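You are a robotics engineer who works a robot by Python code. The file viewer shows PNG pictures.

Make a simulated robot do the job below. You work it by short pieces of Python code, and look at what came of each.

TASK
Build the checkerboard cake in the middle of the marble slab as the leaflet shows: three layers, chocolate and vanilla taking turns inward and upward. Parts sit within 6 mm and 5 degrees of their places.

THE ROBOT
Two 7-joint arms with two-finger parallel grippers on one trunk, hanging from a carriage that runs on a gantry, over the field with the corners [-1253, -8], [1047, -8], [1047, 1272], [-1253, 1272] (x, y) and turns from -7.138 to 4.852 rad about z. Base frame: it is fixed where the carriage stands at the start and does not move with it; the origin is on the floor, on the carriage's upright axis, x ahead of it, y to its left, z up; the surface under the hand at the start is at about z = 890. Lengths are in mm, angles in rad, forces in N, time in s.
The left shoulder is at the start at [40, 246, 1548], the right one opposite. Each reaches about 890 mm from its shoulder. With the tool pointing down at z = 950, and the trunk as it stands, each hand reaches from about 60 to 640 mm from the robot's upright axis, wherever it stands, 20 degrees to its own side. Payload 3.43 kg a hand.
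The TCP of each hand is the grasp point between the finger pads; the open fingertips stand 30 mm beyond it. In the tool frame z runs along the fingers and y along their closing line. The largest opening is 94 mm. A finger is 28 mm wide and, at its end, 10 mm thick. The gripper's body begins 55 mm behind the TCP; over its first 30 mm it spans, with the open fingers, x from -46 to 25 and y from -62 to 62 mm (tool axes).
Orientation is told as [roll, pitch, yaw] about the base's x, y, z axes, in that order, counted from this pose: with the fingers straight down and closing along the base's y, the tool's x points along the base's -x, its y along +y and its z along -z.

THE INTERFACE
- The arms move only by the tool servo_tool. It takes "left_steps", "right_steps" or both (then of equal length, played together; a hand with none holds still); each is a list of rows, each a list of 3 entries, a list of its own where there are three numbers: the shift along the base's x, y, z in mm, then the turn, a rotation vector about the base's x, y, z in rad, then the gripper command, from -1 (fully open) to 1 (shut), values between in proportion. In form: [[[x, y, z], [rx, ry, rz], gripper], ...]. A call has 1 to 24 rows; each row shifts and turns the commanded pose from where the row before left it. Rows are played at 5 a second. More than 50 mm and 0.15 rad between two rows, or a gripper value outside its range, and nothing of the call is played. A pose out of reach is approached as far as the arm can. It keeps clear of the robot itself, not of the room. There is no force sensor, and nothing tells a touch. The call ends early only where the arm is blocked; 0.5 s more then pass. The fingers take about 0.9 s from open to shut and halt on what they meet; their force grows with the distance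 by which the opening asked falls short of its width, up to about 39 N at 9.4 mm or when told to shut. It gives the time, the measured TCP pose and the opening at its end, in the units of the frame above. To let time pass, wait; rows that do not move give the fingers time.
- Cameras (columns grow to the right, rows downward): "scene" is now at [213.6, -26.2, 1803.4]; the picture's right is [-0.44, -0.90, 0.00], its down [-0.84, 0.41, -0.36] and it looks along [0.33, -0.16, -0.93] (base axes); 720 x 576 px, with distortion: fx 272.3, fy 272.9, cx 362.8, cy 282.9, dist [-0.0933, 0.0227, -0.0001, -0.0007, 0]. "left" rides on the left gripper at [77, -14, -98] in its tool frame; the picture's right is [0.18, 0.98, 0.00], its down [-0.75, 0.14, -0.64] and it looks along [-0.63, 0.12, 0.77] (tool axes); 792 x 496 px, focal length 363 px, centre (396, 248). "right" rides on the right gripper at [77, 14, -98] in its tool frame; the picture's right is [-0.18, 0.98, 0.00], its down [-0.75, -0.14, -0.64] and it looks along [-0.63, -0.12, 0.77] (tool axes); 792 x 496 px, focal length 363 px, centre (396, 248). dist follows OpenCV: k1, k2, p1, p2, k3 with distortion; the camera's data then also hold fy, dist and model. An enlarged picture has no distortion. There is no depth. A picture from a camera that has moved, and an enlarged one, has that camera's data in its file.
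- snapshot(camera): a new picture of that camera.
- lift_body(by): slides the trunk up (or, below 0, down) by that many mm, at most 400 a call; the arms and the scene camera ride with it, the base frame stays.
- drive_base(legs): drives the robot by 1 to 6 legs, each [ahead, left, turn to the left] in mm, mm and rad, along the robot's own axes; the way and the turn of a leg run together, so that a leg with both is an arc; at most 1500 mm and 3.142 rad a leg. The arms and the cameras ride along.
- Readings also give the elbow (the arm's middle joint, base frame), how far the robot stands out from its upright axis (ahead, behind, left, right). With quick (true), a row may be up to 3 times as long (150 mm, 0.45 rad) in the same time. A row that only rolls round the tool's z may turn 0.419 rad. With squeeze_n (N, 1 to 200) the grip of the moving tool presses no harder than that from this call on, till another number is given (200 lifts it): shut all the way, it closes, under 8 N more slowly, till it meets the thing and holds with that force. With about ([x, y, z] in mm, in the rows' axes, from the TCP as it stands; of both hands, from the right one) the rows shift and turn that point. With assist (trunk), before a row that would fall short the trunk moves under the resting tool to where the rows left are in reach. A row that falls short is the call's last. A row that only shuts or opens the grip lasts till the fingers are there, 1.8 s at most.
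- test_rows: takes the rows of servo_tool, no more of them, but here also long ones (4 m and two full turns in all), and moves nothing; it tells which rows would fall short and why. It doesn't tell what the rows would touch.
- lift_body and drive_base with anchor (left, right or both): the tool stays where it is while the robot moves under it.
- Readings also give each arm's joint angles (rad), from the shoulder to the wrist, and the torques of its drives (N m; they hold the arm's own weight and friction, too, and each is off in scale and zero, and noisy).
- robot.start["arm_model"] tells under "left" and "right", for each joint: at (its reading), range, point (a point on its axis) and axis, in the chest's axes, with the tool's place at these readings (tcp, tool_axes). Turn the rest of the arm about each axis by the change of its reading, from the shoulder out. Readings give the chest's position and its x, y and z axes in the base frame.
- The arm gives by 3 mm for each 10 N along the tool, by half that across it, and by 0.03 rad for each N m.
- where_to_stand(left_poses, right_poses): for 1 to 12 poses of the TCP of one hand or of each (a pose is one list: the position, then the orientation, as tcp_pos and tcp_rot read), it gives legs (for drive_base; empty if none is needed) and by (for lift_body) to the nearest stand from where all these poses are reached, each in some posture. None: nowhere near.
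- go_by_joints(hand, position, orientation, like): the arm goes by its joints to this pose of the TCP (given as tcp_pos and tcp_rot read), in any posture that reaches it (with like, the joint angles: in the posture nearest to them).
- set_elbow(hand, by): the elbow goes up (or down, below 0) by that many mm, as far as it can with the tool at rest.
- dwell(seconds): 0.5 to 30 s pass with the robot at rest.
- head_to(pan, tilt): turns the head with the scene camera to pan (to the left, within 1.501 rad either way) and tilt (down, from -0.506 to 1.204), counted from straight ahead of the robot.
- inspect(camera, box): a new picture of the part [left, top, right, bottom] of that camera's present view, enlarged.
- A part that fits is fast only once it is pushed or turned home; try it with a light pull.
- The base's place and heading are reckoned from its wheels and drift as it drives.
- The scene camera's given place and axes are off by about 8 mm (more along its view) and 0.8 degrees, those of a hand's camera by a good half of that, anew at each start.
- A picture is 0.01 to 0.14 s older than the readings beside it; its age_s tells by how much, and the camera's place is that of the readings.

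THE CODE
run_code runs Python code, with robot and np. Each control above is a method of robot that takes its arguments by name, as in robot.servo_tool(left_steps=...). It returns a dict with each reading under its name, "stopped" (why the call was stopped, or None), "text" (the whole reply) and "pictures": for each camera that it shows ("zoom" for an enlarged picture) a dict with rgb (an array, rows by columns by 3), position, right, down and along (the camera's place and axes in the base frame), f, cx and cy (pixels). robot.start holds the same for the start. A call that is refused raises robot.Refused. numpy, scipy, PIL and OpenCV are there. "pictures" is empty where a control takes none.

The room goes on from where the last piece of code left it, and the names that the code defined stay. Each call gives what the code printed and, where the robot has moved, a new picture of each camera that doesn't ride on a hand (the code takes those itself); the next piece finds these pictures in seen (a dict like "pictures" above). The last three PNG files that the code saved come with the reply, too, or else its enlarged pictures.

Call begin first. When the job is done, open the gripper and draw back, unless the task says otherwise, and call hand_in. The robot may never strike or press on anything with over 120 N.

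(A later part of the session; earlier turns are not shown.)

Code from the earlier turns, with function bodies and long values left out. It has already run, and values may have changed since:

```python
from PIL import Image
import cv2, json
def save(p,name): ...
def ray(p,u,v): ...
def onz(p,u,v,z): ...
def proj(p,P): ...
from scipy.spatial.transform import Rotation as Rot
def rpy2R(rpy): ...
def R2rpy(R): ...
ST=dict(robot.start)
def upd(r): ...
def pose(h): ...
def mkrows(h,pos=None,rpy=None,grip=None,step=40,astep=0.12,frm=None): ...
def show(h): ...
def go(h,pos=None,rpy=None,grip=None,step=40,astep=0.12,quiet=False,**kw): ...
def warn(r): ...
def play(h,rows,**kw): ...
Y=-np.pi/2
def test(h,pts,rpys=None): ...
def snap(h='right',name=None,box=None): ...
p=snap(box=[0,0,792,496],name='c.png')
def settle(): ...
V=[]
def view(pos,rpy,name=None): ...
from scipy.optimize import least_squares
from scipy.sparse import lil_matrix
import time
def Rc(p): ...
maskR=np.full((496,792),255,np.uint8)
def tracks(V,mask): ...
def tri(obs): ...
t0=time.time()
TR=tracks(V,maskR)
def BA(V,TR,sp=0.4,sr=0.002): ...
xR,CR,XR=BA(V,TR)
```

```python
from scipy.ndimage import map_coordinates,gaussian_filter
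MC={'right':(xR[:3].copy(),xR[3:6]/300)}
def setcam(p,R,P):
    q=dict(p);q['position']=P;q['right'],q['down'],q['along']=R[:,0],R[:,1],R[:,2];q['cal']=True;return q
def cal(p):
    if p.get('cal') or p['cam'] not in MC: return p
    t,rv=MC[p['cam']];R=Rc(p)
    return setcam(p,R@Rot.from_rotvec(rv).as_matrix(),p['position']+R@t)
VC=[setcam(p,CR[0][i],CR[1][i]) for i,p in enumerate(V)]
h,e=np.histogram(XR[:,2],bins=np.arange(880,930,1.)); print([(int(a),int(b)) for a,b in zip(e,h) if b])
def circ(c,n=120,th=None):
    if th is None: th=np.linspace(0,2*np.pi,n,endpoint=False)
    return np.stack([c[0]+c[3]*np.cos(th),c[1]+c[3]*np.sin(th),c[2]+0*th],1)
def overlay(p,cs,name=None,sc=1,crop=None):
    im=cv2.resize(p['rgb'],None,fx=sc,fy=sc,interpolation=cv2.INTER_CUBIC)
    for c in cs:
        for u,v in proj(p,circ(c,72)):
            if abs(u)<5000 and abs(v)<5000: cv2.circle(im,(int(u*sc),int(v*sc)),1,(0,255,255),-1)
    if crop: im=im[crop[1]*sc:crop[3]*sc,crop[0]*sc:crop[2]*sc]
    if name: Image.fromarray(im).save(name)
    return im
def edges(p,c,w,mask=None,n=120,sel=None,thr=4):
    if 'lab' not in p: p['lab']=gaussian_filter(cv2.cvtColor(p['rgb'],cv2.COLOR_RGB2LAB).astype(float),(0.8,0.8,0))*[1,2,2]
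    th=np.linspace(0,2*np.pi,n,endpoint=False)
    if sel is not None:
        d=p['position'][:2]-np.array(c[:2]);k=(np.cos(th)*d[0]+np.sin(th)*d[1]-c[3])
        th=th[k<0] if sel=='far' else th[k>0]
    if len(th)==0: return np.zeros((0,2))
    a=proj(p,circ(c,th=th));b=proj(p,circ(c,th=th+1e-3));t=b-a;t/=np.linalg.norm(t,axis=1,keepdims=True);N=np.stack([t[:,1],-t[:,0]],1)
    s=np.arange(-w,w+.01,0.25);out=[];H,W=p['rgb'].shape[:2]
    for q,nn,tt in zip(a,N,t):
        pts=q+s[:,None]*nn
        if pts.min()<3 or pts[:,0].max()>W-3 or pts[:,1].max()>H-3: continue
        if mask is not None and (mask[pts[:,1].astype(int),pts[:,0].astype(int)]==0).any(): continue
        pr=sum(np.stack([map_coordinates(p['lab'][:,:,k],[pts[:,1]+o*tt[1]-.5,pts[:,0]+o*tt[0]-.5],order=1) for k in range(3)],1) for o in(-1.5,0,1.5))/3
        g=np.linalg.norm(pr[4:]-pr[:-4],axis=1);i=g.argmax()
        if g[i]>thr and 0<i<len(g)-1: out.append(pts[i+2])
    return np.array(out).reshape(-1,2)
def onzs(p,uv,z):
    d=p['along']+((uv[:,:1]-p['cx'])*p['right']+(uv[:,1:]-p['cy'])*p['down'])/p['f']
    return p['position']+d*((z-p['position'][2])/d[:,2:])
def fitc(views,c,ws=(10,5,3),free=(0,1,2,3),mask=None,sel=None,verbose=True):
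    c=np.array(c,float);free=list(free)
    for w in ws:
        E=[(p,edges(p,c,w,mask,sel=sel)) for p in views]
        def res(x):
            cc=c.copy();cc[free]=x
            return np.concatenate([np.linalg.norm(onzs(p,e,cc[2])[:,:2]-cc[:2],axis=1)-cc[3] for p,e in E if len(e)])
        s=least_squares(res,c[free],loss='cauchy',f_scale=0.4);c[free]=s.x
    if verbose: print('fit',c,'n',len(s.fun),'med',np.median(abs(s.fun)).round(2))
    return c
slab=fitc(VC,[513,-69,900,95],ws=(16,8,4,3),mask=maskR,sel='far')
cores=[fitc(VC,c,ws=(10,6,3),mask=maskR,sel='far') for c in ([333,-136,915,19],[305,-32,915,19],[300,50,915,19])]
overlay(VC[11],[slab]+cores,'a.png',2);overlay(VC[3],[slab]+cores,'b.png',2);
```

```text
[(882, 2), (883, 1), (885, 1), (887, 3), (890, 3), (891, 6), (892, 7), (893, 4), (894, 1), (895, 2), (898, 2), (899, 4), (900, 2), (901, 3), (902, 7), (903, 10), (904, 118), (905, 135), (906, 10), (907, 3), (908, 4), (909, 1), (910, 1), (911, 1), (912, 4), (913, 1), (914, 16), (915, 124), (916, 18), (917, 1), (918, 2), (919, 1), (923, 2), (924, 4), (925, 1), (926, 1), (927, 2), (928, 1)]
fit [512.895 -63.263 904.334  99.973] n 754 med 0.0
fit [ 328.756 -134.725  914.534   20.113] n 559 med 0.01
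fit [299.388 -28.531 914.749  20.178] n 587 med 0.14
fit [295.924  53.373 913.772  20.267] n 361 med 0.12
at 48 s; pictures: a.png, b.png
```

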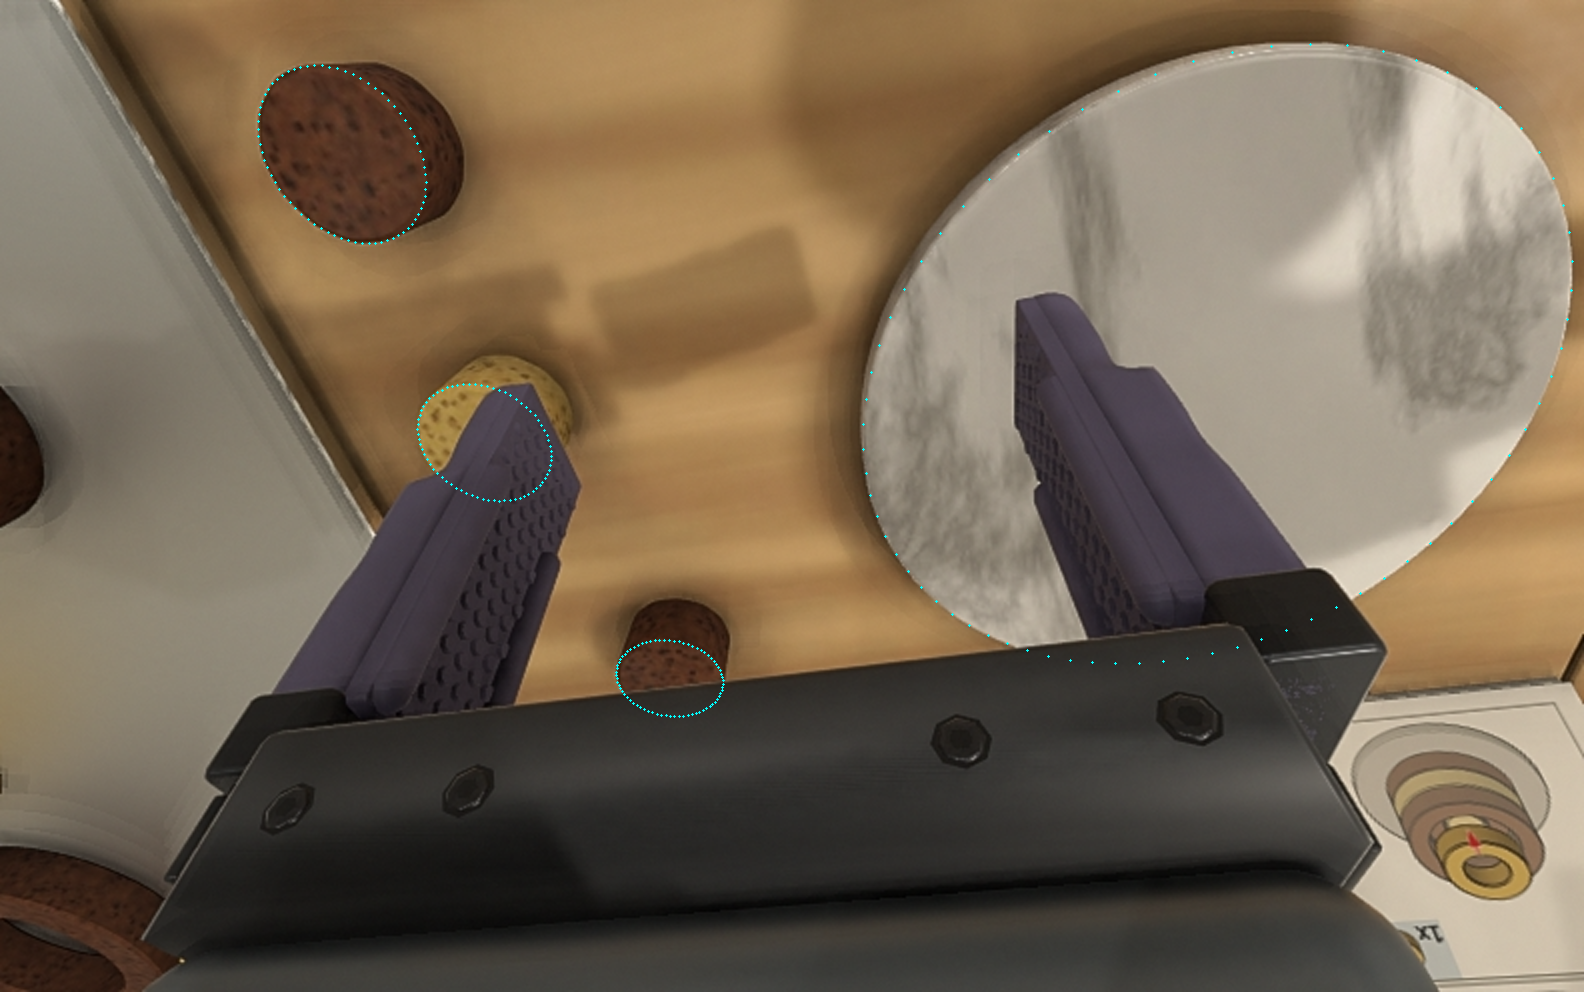

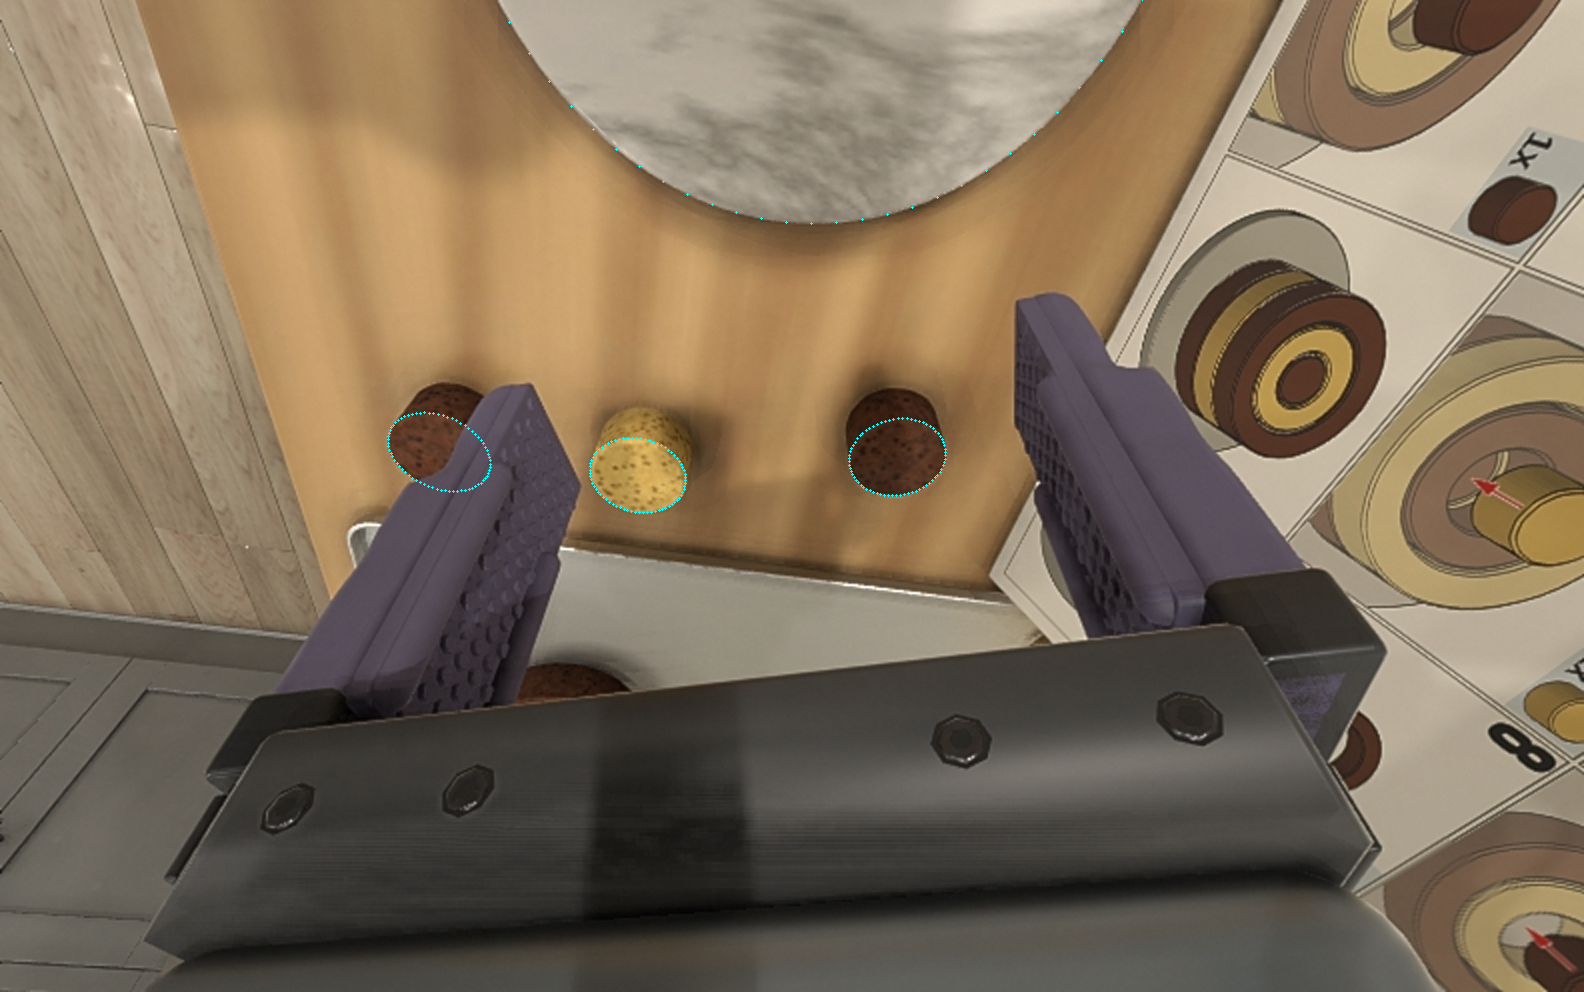

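```python
# mean nominal mount in tool frame
MT=np.mean([p['R'].T@(p['position']-p['tcp']) for p in V],0); MR=Rot.from_matrix([p['R'].T@Rc(p) for p in V]).mean().as_matrix()
print(MT,MR)
def toolcam(p):
    # camera of picture p expressed in the tool frame (right hand)
    t,rv=MC['right']; return setcam(p,MR@Rot.from_rotvec(rv).as_matrix(),MT+MR@t)
q=toolcam(V[3]); print(q['position'])
for sy in(-1,1):
    print(proj(q,[[x,sy*47,30] for x in(-14,14)]))
for uv,sy in (((528,385),-1),((579,487),-1),((1016,301),1),((1016,428),1)):
    d=ray(q,uv[0]/2,uv[1]/2); print(q['position']+d*(sy*47-q['position'][1])/d[1])
V2=[]
def view2(pos,rpy,name=None):
    go('right',pos,rpy,quiet=True); p=snap(name=name); V2.append(p)
    print(p['tcp'],ST['right_tcp_rot'],'j',ST['right_joint angles']); return p
view2([200,20,1060],[0,0,Y-0.6])
view2([90,40,1060],[0,0,Y],'a.png')
view2([0,40,1060],[0,0,Y])
view2([0,-100,1060],[0,0,Y],'b.png')
view2([0,-220,1060],[0,0,Y],'c.png')
view2([120,-220,1060],[0,0,Y])
```

```text
[ 77.363  13.916 -97.608] [[-0.183 -0.754 -0.631]
 [ 0.983 -0.141 -0.118]
 [-0.    -0.642  0.767]]
[ 80.184  16.601 -97.536]
[[295.86  242.425]
 [271.192 189.776]]
[[506.885 211.13 ]
 [507.776 150.136]]
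[ 16.712 -47.     23.544]
[ -9.732 -47.     24.126]
[14.02  47.    29.647]
[-14.084  47.     27.997]
[ 204.8   15.6 1062.2] [0.001, 0.005, -2.17] j [-0.97, -0.185, 0.152, 2.41, -0.173, -1.429, 0.899]
!! right hand out of reach, approached as far as the arm can: row 2 (row 2: the arm would meet the robot's body; short by 11.0 mm and 0.052 rad)
[ 168.2   24.3 1060. ] [-0.002, 0.001, -1.992] j [-0.84, -0.141, -0.038, 2.375, 1.299, -1.442, -0.588]
!! right hand out of reach, approached as far as the arm can: row 1 (row 1: the arm would meet the robot's body; short by 32.0 mm and 0.087 rad)
[ 166.    23.1 1060. ] [-0.002, 0.001, -1.992] j [-0.841, -0.148, -0.031, 2.375, 1.297, -1.442, -0.599]
[  -4.   -96.7 1059.2] [0.005, 0.002, -1.565] j [-0.394, -0.038, 0.654, 2.039, 1.021, -1.82, -1.276]
[   1.5 -222.7 1061.7] [-0.006, 0.004, -1.577] j [-0.147, 0.182, 0.524, 1.766, 0.962, -1.845, -1.08]
!! right hand out of reach, approached as far as the arm can: row 3 (row 3: the arm would meet the robot's body; short by 18.0 mm and 0.0 rad)
[ 103.9 -220.4 1059.5] [-0.004, -0.007, -1.568] j [-0.204, 0.19, 0.218, 1.88, 1.021, -1.833, -0.824]
at 56 s; pictures: scene, a.png, b.png, c.png
```

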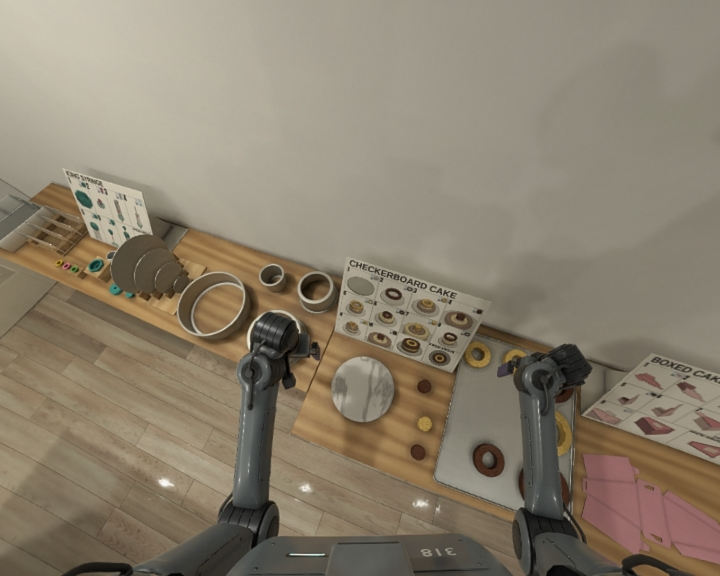

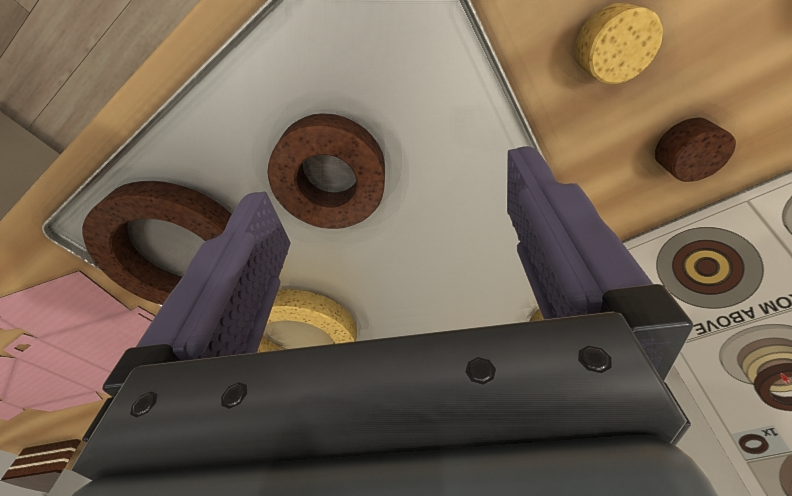

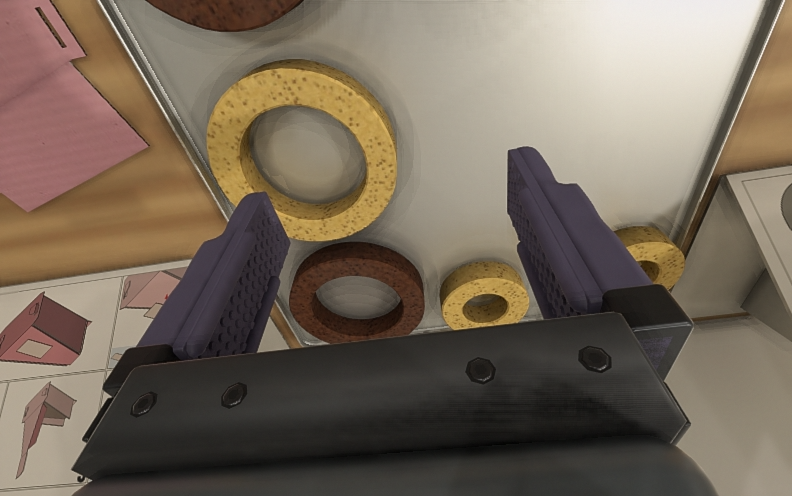

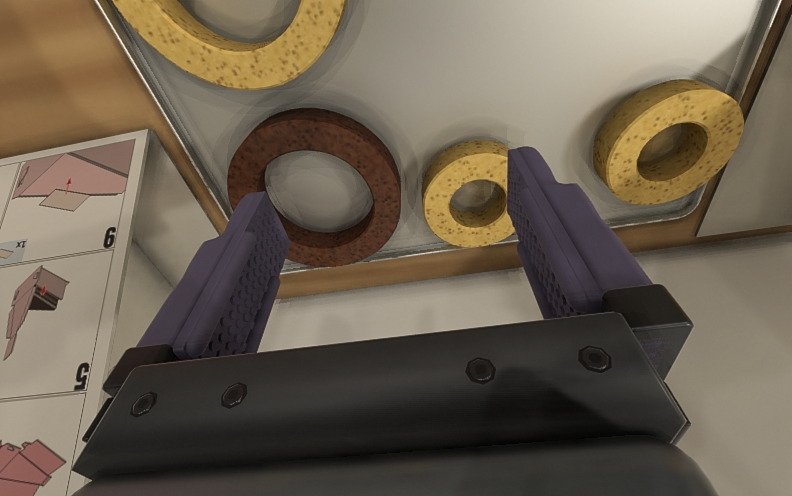

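```python
VC2=[cal(p) for p in V2]
def fitring(views,c,ro,ri,ws=(12,6,3),freez=True,freer=True,mask=maskR,verbose=True):
    x=np.array([c[0],c[1],c[2],ro,ri],float);free=[0,1]+([2] if freez else [])+([3,4] if freer else [])
    for w in ws:
        E=[]
        for p in views:
            m=mask if p['rgb'].shape[:2]==(496,792) and p['f']<370 else None
            E.append((p,edges(p,x[[0,1,2,3]],w,m,sel='far'),3))
            d=np.linalg.norm(p['position'][:2]-x[:2])
            if d>x[4]+5: E.append((p,edges(p,x[[0,1,2,4]],w,m,sel='near'),4))
        def res(y):
            cc=x.copy();cc[free]=y
            return np.concatenate([np.linalg.norm(onzs(p,e,cc[2])[:,:2]-cc[:2],axis=1)-cc[k] for p,e,k in E if len(e)])
        s=least_squares(res,x[free],loss='cauchy',f_scale=0.4);x[free]=s.x
    if verbose: print('ring',x,'n',len(s.fun),'med',np.median(abs(res(s.x))).round(2))
    return x
RG={}
for n,c in dict(mc=(94,3,40,21),mv1=(189,-290,40,21),mv2=(55,-307,40,21),bc1=(-62,-290,62,41),bv=(-57,-134,62,41),bc2=(-57,19,62,41)).items():
    RG[n]=fitring(VC2,[c[0],c[1],917],c[2],c[3],ws=(12,8,5,3,3))
def rc(x): return [x[[0,1,2,3]],x[[0,1,2,4]]]
cs=sum([rc(x) for x in RG.values()],[])
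overlay(VC2[1],cs,'a.png',2);overlay(VC2[4],cs,'b.png',2);
```

```text
ring [100.952  10.391 933.084  39.793  21.983] n 279 med 0.46
ring [ 189.3   -291.707  916.873   43.564   22.601] n 208 med 0.19
ring [  52.178 -310.131  918.191   42.813   23.053] n 279 med 0.23
ring [ -64.572 -292.601  918.867   55.763   50.299] n 121 med 0.56
ring [ -55.782 -131.085  928.095   58.934   42.99 ] n 120 med 0.71
ring [-48.543  17.639 933.137  56.71   48.356] n 90 med 0.63
at 56 s; pictures: a.png, b.png
```

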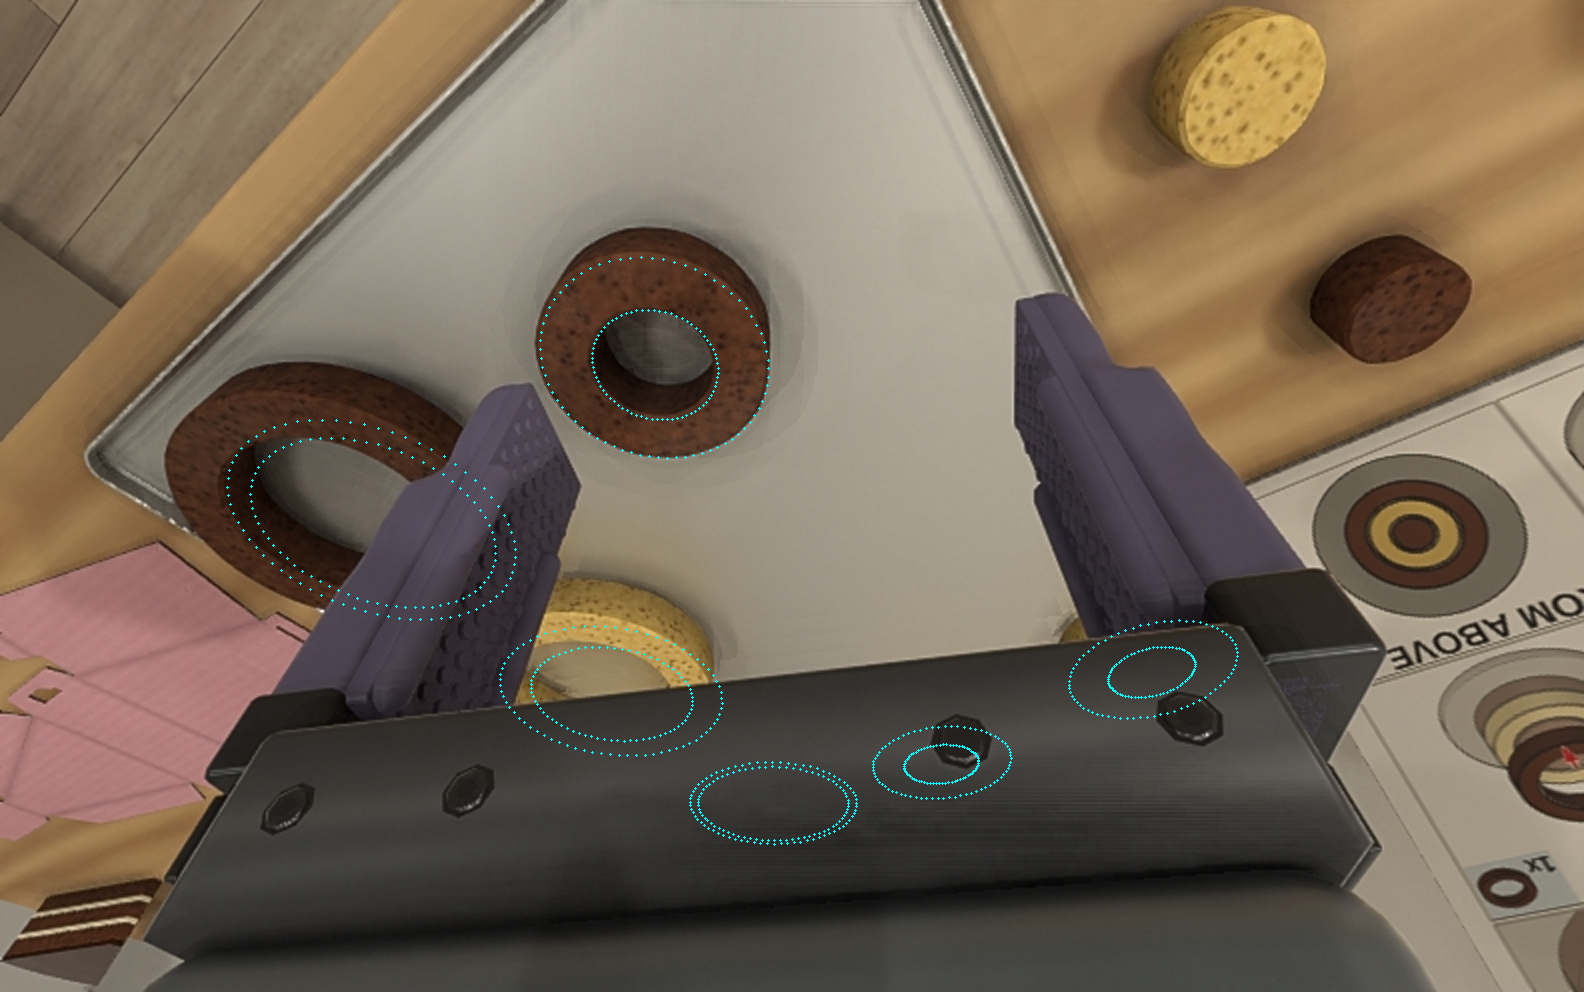

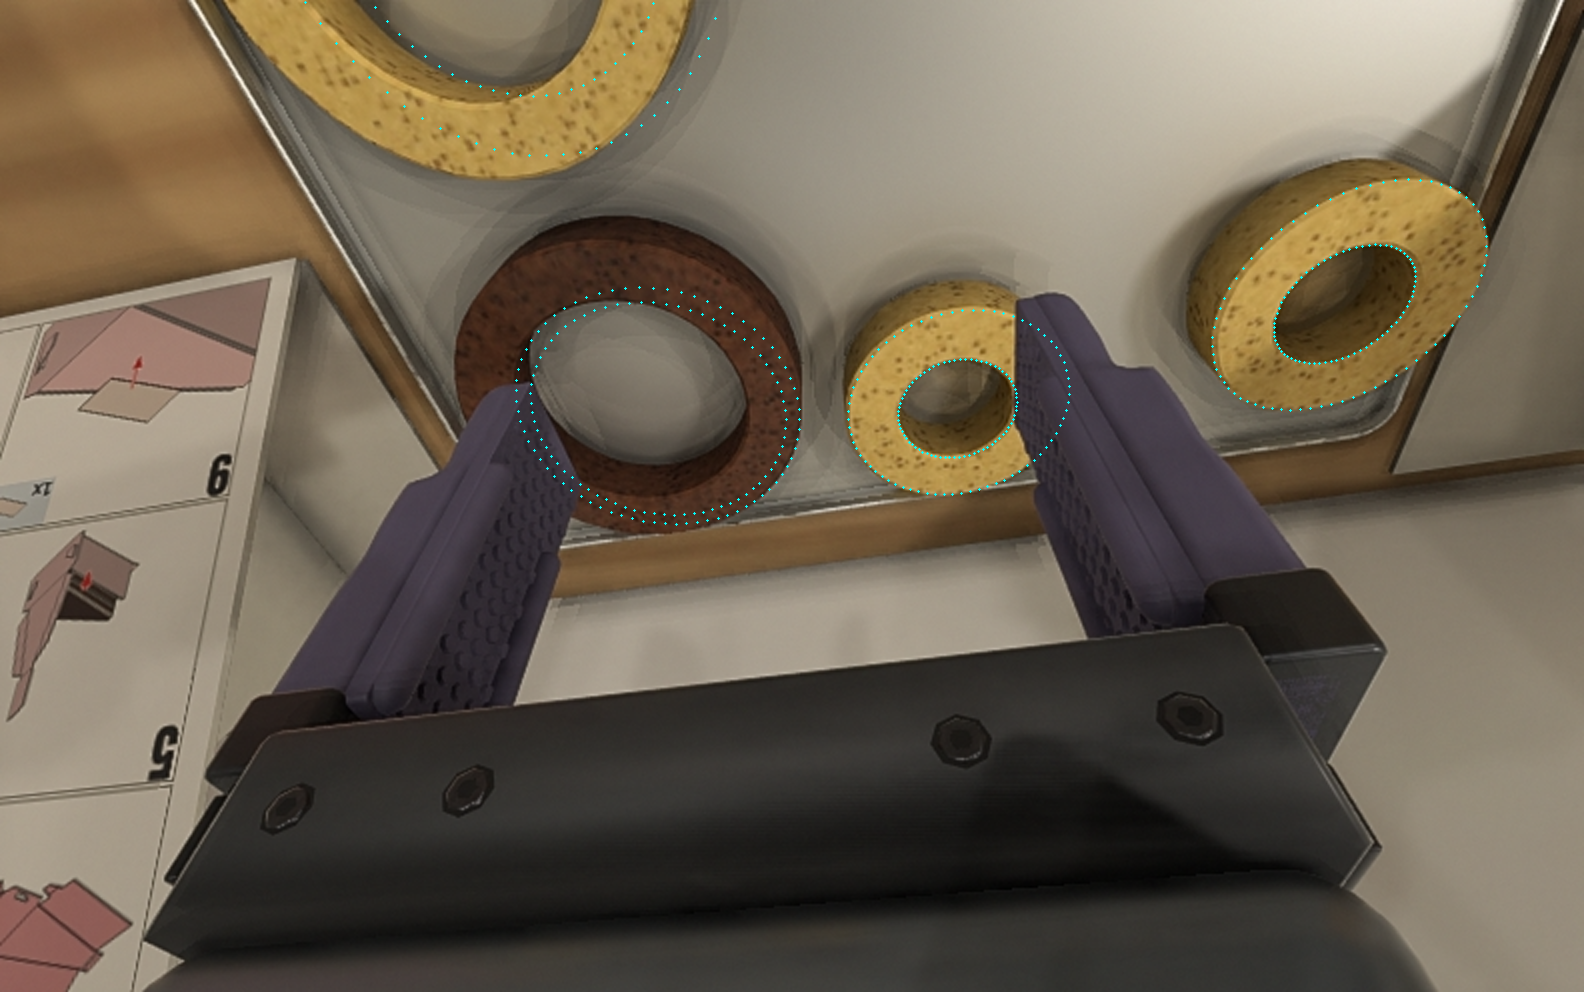

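```python
for n,c in dict(mc=(93,3,43,23),mv1=(189,-292,43,23),mv2=(52,-310,43,23),bc1=(-72,-290,66,46),bv=(-64,-134,66,46),bc2=(-60,19,66,46)).items():
    x=fitring(VC2,[c[0],c[1],917.5],c[2],c[3],ws=(14,8,5),freez=False,freer=False)
    RG[n]=fitring(VC2,x[:3],c[2],c[3],ws=(3,3),freez=n in('bv','bc1','mv1','mv2'))
cs=sum([rc(x) for x in RG.values()],[])
overlay(VC2[1],cs,'a.png',2);overlay(VC2[3],cs,'b.png',2);
```

```text
ring [ 93.478   5.148 917.5    43.     23.   ] n 311 med 0.67
ring [ 93.573   5.117 917.5    42.989  23.014] n 265 med 0.53
ring [ 189.358 -291.675  917.5     43.      23.   ] n 203 med 0.23
ring [ 189.306 -291.72   916.88    43.559   22.598] n 208 med 0.18
ring [  52.161 -310.54   917.5     43.      23.   ] n 271 med 0.23
ring [  52.181 -310.127  918.187   42.818   23.045] n 279 med 0.23
ring [ -74.916 -286.506  917.5     66.      46.   ] n 241 med 0.66
ring [ -74.448 -286.523  916.763   67.781   45.534] n 245 med 0.22
ring [ -75.786 -129.901  917.5     66.      46.   ] n 249 med 0.78
ring [ -73.469 -128.462  919.712   66.951   45.907] n 254 med 0.41
ring [-57.3    16.178 917.5    66.     46.   ] n 108 med 1.36
ring [-58.236  15.736 917.5    64.733  46.364] n 81 med 0.86
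at 56 s; pictures: a.png, b.png
```

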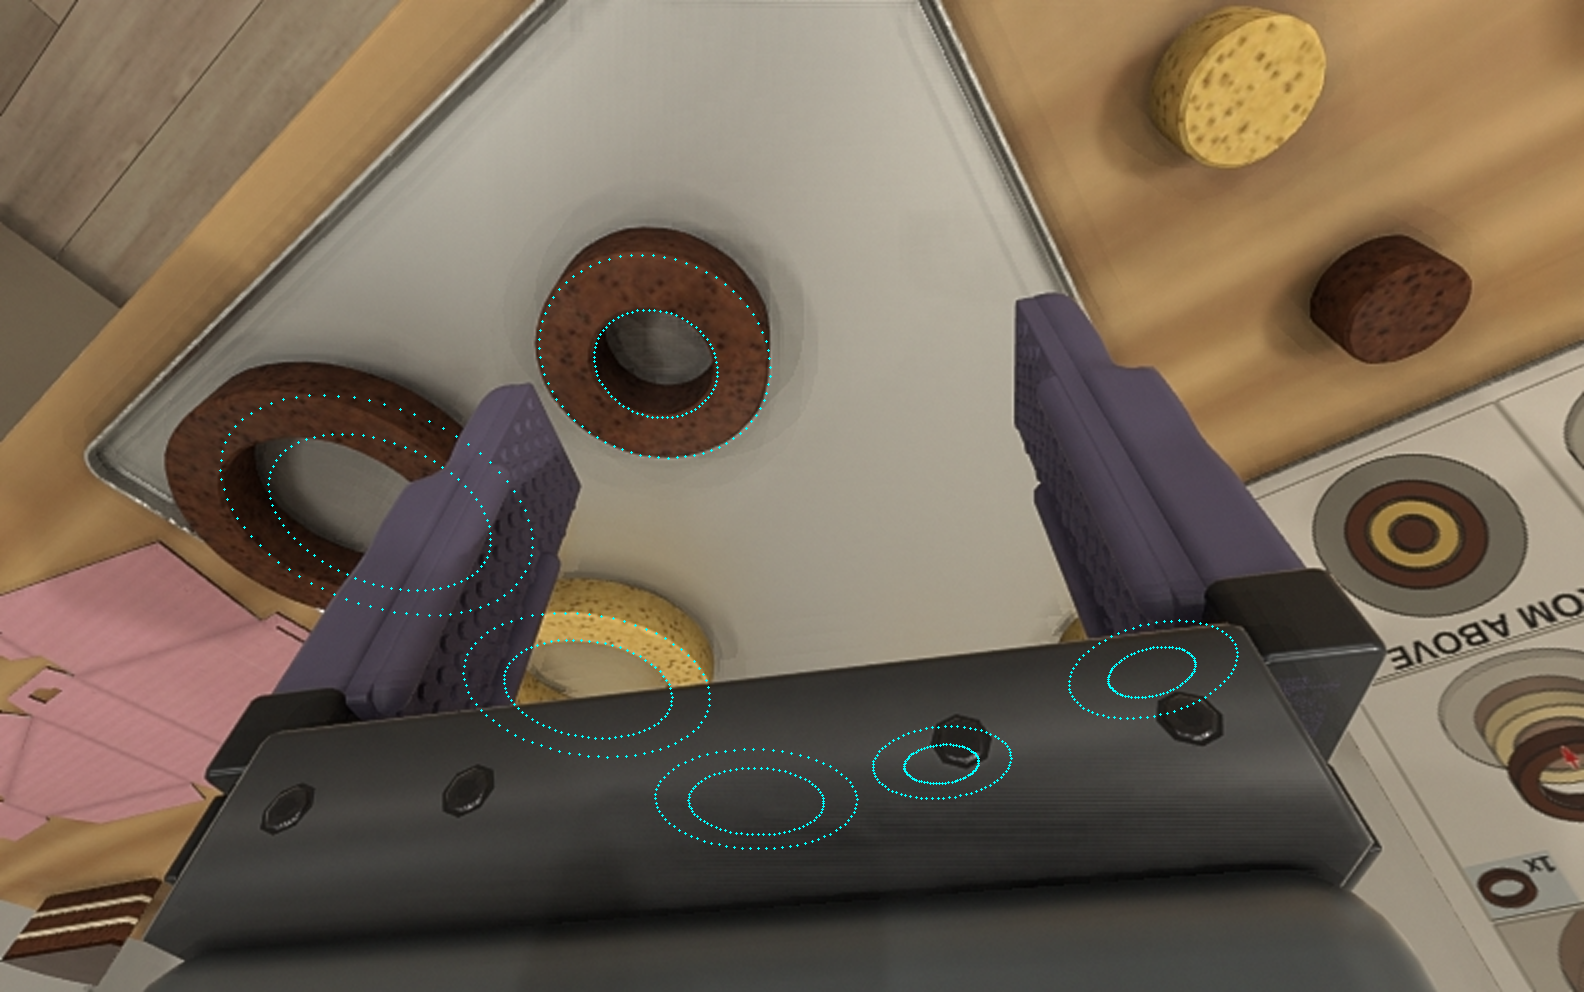

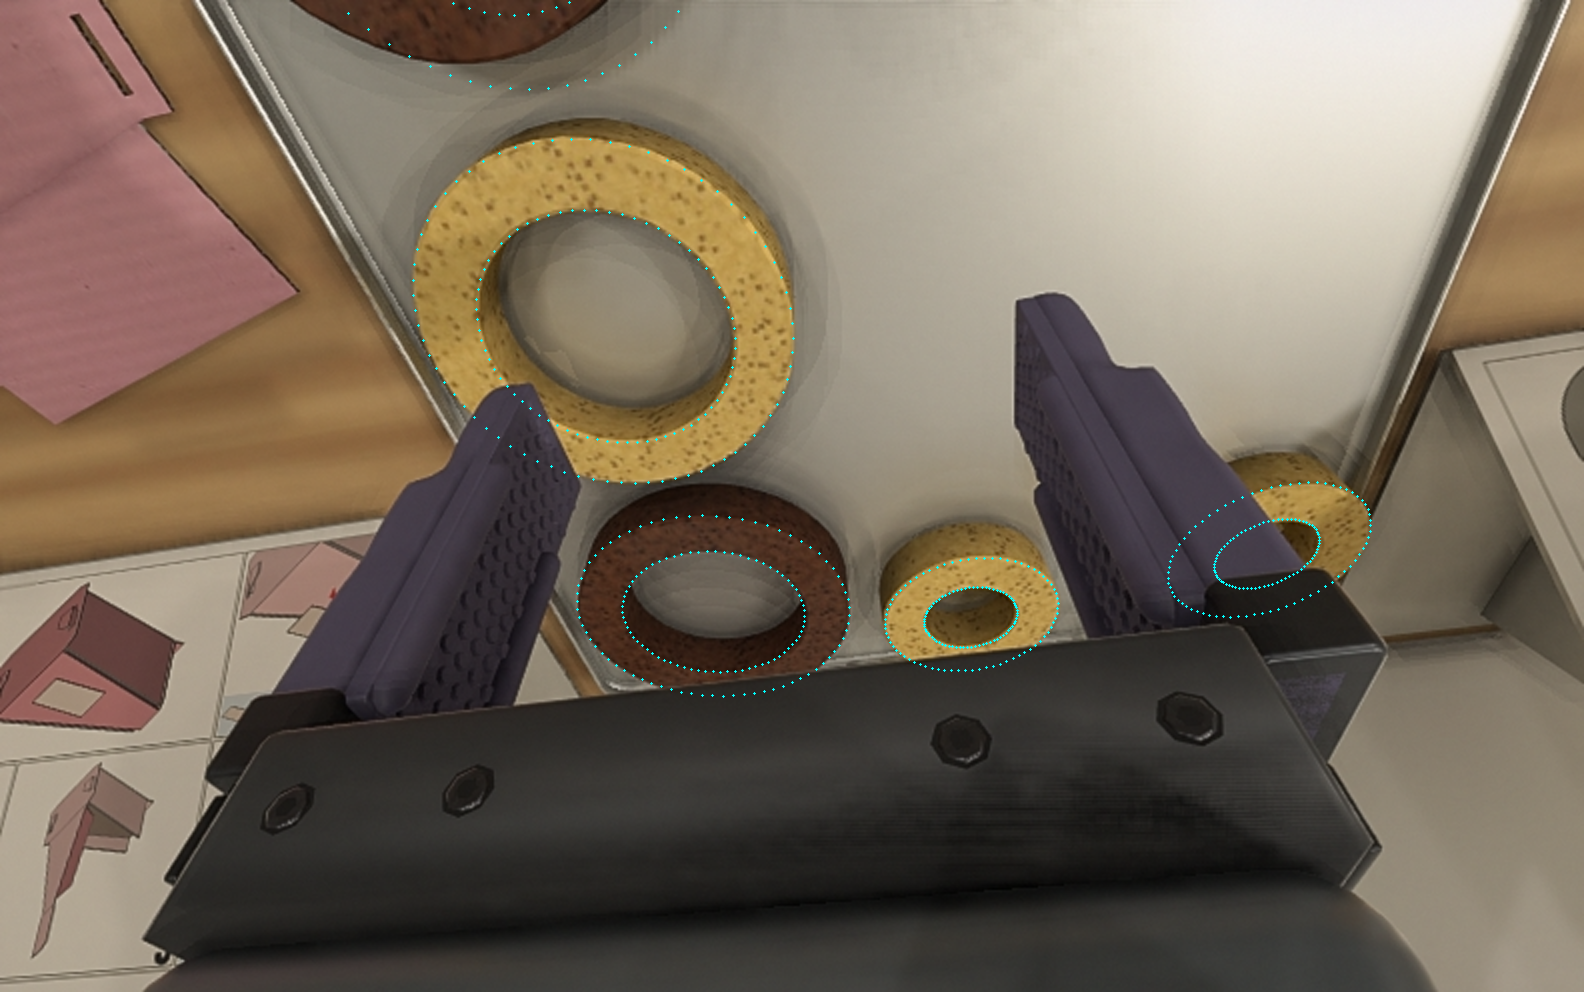

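```python
go('left',[690,60,1070],[0,-0.5,-1.5])
go('left',[600,170,1025],[0,-0.9,-1.92])
print(ST['left_joint angles'])
p=snap('left','a.png')
print(p['position'],proj(p,[[513,-63,905],[513,-63,980]]))
go('right',[20,-120,1040],[0,0,-2.2])
r=upd(robot.set_elbow(hand='right',by=40)); print(ST['right_joint angles'],ST['right_elbow'])
```

```text
left [689.8, 60.0, 1071.3] [0.001, -0.496, -1.497] w 94.1 elbow [632.7, 503.1, 1291.5] t 57.7
left [599.3, 171.6, 1024.4] [-0.002, -0.908, -1.921] w 94.1 elbow [652.0, 573.7, 1383.3] t 59.2
[-1.131, 0.349, -0.072, 2.077, -0.34, -0.024, -0.161]
[ 628.   293.6 1024.5] [[386.094 119.456]
 [375.425 192.321]]
right [19.5, -118.3, 1036.9] [0.007, 0.0, -2.199] w 93.9 elbow [166.0, 186.9, 1218.3] t 61.2
[-0.326, -0.089, 0.637, 1.984, 0.918, -1.733, -0.553] [166.0, 186.9, 1218.3]
at 62 s; pictures: scene, a.png
```

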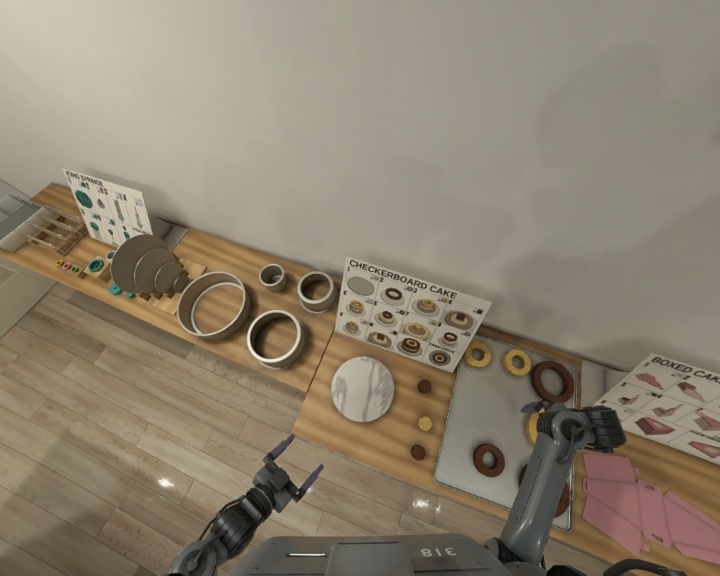

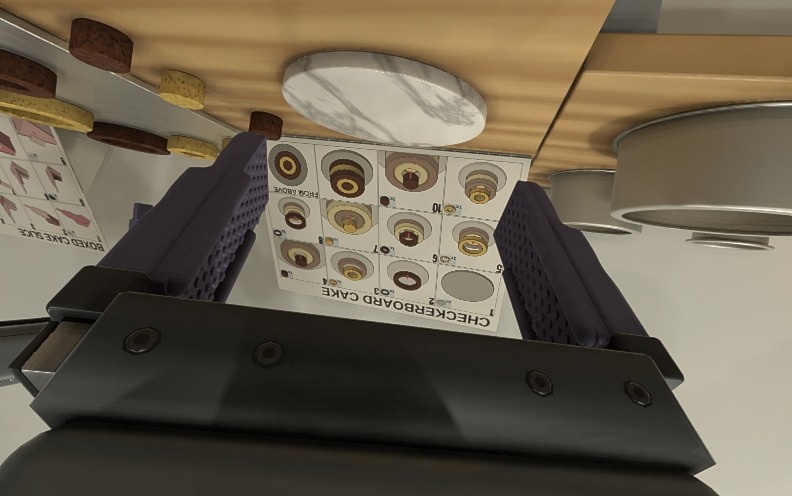

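```python
go('right',[20,-60,1000],[0,0,-2.2])
go('right',[20,-60,1000],[0,0,-np.pi+0.001],astep=0.14)
print(ST['right_joint angles'])
r=upd(robot.set_elbow(hand='right',by=40)); warn(r); print(ST['right_joint angles'],ST['right_elbow'])
go('right',[-40,25,1030],[0,0,-np.pi+0.001])
print(ST['right_joint angles'])
p=snap(name='a.png')
```

```text
!! right hand out of reach, approached as far as the arm can: row 2 (row 2: the arm would meet the robot's body; short by 12.0 mm and 0.0 rad)
right [20.0, -70.3, 1005.9] [0.005, -0.003, -2.199] w 93.9 elbow [215.1, 188.4, 1219.0] t 63.1
right [19.1, -58.8, 1001.6] [-0.002, 0.006, -3.14] w 93.9 elbow [209.0, 185.2, 1217.3] t 65.0
[-0.274, -0.216, 0.75, 1.922, 1.353, -1.609, -0.194]
!! right hand out of reach, approached as far as the arm can: row 1
[-0.274, -0.216, 0.75, 1.922, 1.351, -1.611, -0.195] [209.0, 185.2, 1217.3]
right [-39.7, 24.7, 1029.3] [-0.005, -0.007, 3.138] w 93.9 elbow [194.3, 222.8, 1231.7] t 66.6
[-0.379, -0.227, 0.962, 1.997, 1.431, -1.751, -0.459]
at 67 s; pictures: scene, a.png
```

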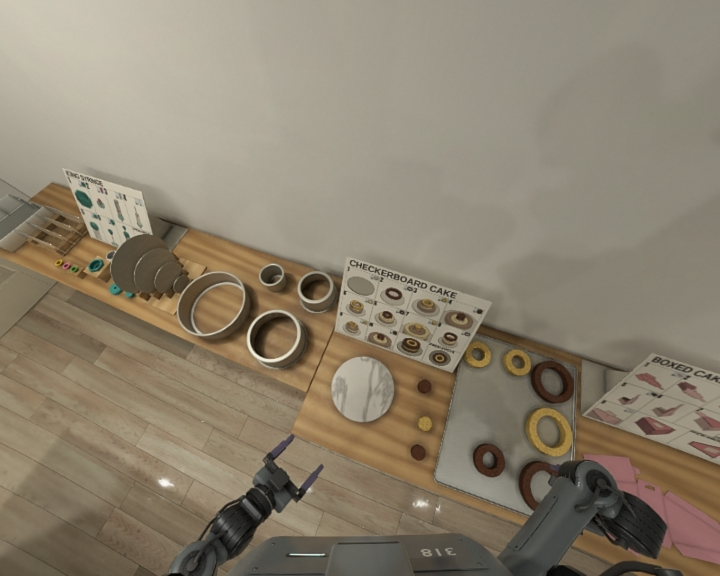

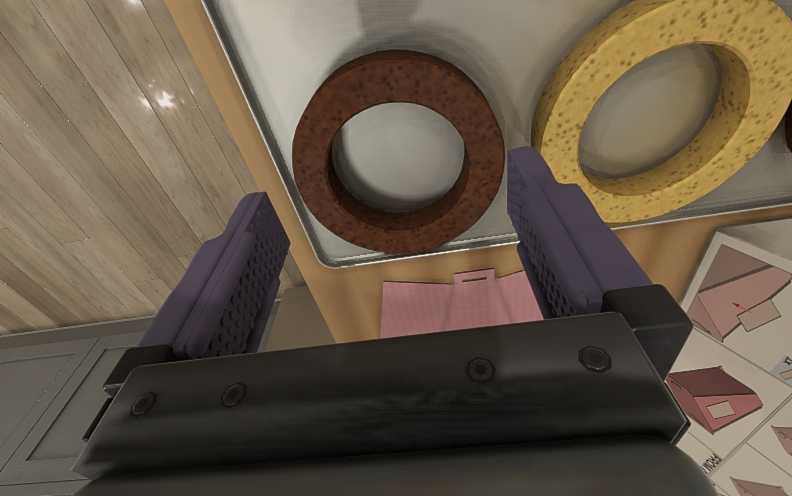

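```python
AM=robot.start['arm_model']
def fk(h,q,full=False):
    m=AM[h];R=np.eye(3);t=np.zeros(3);pts=[]
    for i in range(7):
        a=np.array(m['axis'][i]);a/=np.linalg.norm(a);p=np.array(m['point'][i]);pts.append(R@p+t)
        Ri=Rot.from_rotvec(a*(q[i]-m['at'][i])).as_matrix();t=t+R@(p-Ri@p);R=R@Ri
    C=np.array(ST['chest axes']).T;c=np.array(ST['chest position'])
    P=C@(R@np.array(m['tcp'])+t)+c;RR=C@R@np.array(m['tool_axes']).T
    return (P,RR,np.array(pts)@C.T+c) if full else (P,RR)
print(fk('right',ST['right_joint angles']))
def ik(h,pos,rpy,q0,j3=None):
    lo,hi=np.array(AM[h]['range']).T;Rt=rpy2R(rpy)
    def res(q):
        P,R=fk(h,q);e=np.r_[P-pos,300*Rot.from_matrix(R@Rt.T).as_rotvec(),0.5*(q-q0)]
        return e if j3 is None else np.r_[e,100*(q[2]-j3)]
    s=least_squares(res,np.clip(q0,lo+.01,hi-.01),bounds=(lo,hi));return s.x,np.linalg.norm(s.fun[:6])
np.set_printoptions(precision=2,suppress=True,linewidth=150)
for pos in([-75,-30,1020],[-75,-30,930],[513,-63,1040],[52,-310,1020]):
    print(pos)
    for j3 in(-1.2,-0.8,-0.4,0,0.4):
        q,e=ik('right',np.array(pos),[0,0,-np.pi],np.array([0,.5,j3,2,0,-1.7,1.3]),j3);print(q,round(e,1),fk('right',q,True)[2][3])
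```

```text
(array([ -39.876,   23.286, 1029.1  ]), array([[ 1.   , -0.002, -0.006],
       [-0.002, -1.   ,  0.004],
       [-0.006, -0.004, -1.   ]]))
[-75, -30, 1020]
[-0.62  1.6  -1.24  2.08  0.63 -0.59  3.  ] 124.8 [-133.1   -17.61 1525.  ]
[-0.61  0.25  0.38  1.94  1.47 -1.9   0.22] 76.5 [  37.72  218.58 1263.8 ]
[-0.57  0.18  0.5   1.91  1.47 -1.91  0.07] 58.7 [  59.11  217.46 1253.2 ]
[-0.51  0.12  0.61  1.88  1.47 -1.9  -0.07] 41.6 [  81.13  212.64 1242.87]
[-0.44  0.05  0.73  1.86  1.47 -1.87 -0.21] 24.5 [ 105.6   203.02 1232.27]
[-75, -30, 930]
[-0.76  1.14 -0.47  1.49 -0.22 -0.23  3.  ] 73.0 [-127.83   72.02 1416.58]
[-0.87  1.09 -0.25  1.52 -0.35 -0.26  3.  ] 49.3 [-129.87   92.87 1418.61]
[-0.96  1.04 -0.06  1.57 -0.46 -0.3   3.  ] 27.0 [-130.92  113.63 1421.66]
[-0.3   0.03  0.72  1.63  1.47 -1.73 -0.25] 74.3 [ 127.52  161.84 1217.14]
[-0.21 -0.02  0.88  1.6   1.47 -1.67 -0.42] 59.5 [ 150.69  140.87 1210.73]
[513, -63, 1040]
[ 0.22  0.12 -1.2   1.68  1.27 -1.83  1.87] 0.0 [ 206.4    15.99 1217.95]
[-0.03  0.07 -0.8   1.8   0.17 -1.72  2.57] 0.0 [ 186.36   90.57 1206.73]
[-0.12 -0.07 -0.5   1.78 -0.58 -1.75  3.  ] 8.7 [ 217.4   126.3  1209.08]
[-0.15 -0.18 -0.33  1.78 -0.79 -1.79  3.  ] 29.1 [ 245.    146.54 1215.04]
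[-0.17 -0.36 -0.1   1.78 -1.07 -1.88  3.  ] 53.6 [ 291.57  166.88 1230.51]
[52, -310, 1020]
[ 0.15  0.51 -0.18  1.38  1.47 -2.01  0.53] 67.5 [  63.17  -25.98 1255.53]
[ 0.14  0.47 -0.09  1.37  1.47 -2.    0.44] 53.4 [  69.56  -21.86 1251.2 ]
[ 0.14  0.4   0.05  1.35  1.47 -1.92  0.34] 35.9 [  88.3   -15.85 1242.17]
[ 0.16  0.31  0.2   1.33  1.47 -1.82  0.21] 18.3 [ 113.57  -15.08 1234.97]
[ 0.2   0.18  0.4   1.33  1.34 -1.66  0.17] 0.1 [ 149.84  -14.12 1228.46]
at 67 s; pictures: none, as the robot has not moved
```

```python
V3=[cal(p)]
def tpose(p):
    R=Rc(p)@MR.T; return p['position']-R@MT,R
def measure():
    settle(); p=snap(); P,R=tpose(p); P2,R2=pose('right')
    return p,(P+P2)/2,R
def fine(pos,rpy,tol=0.6,atol=0.004,n=3,grip=None):
    for i in range(n+1):
        p,P,R=measure(); e=np.array(pos)-P; a=Rot.from_matrix(rpy2R(rpy)@R.T).as_rotvec()
        if i==n or (np.linalg.norm(e)<tol and np.linalg.norm(a)<atol): break
        play('right',mkrows('right',pos,rpy,frm=(P,R),step=15))
    print('fine',i,'at',P,'err',e,'mrad',a*1000); return p
go('right',[-30,30,1020],[0,0,-4.0]); print(ST['right_joint angles'])
p=fine([-30,30,1020],[0,0,-4.0]); V3.append(cal(p))
x=fitring(V3,[-75,25,917],67.5,45.5,ws=(20,12,6),freez=False,freer=False)
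x=fitring(V3,x[:3],67.5,45.5,ws=(4,3))
RG['bc2']=x
print(fitring(V3,[-75,-130,917],67.5,45.5,ws=(6,3),freez=False))
overlay(V3[0],rc(x),'a.png',2);overlay(V3[1],rc(x),'b.png',2);
```

```text
!! right hand out of reach, approached as far as the arm can: row 3 (row 3: the arm would meet the robot's body; short by 2.0 mm and 0.087 rad)
right [-37.6, 25.9, 1025.9] [-0.004, -0.006, 2.903] w 93.9 elbow [197.3, 218.8, 1228.0] t 67.5
[-0.368, -0.23, 0.967, 1.983, 1.468, -1.74, -0.267]
!! right hand out of reach, approached as far as the arm can: row 1 (row 1: the arm would meet the robot's body; short by 2.0 mm and 0.105 rad)
!! right hand out of reach, approached as far as the arm can: row 1 (row 1: the arm would meet the robot's body; short by 1.0 mm and 0.105 rad)
!! right hand out of reach, approached as far as the arm can: row 1 (row 1: the arm would meet the robot's body; short by 2.0 mm and 0.105 rad)
fine 3 at [ -37.8    26.41 1026.38] err [ 7.8   3.59 -6.38] mrad [  -7.3    -3.24 -623.35]
ring [-73.19  28.58 917.    67.5   45.5 ] n 222 med 0.7
ring [-60.91  24.56 940.41  60.03  40.55] n 200 med 0.22
ring [ -72.03 -128.94  917.     68.48   45.85] n 148 med 0.27
[ -72.03 -128.94  917.     68.48   45.85]
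at 70 s; pictures: scene, a.png, b.png
```

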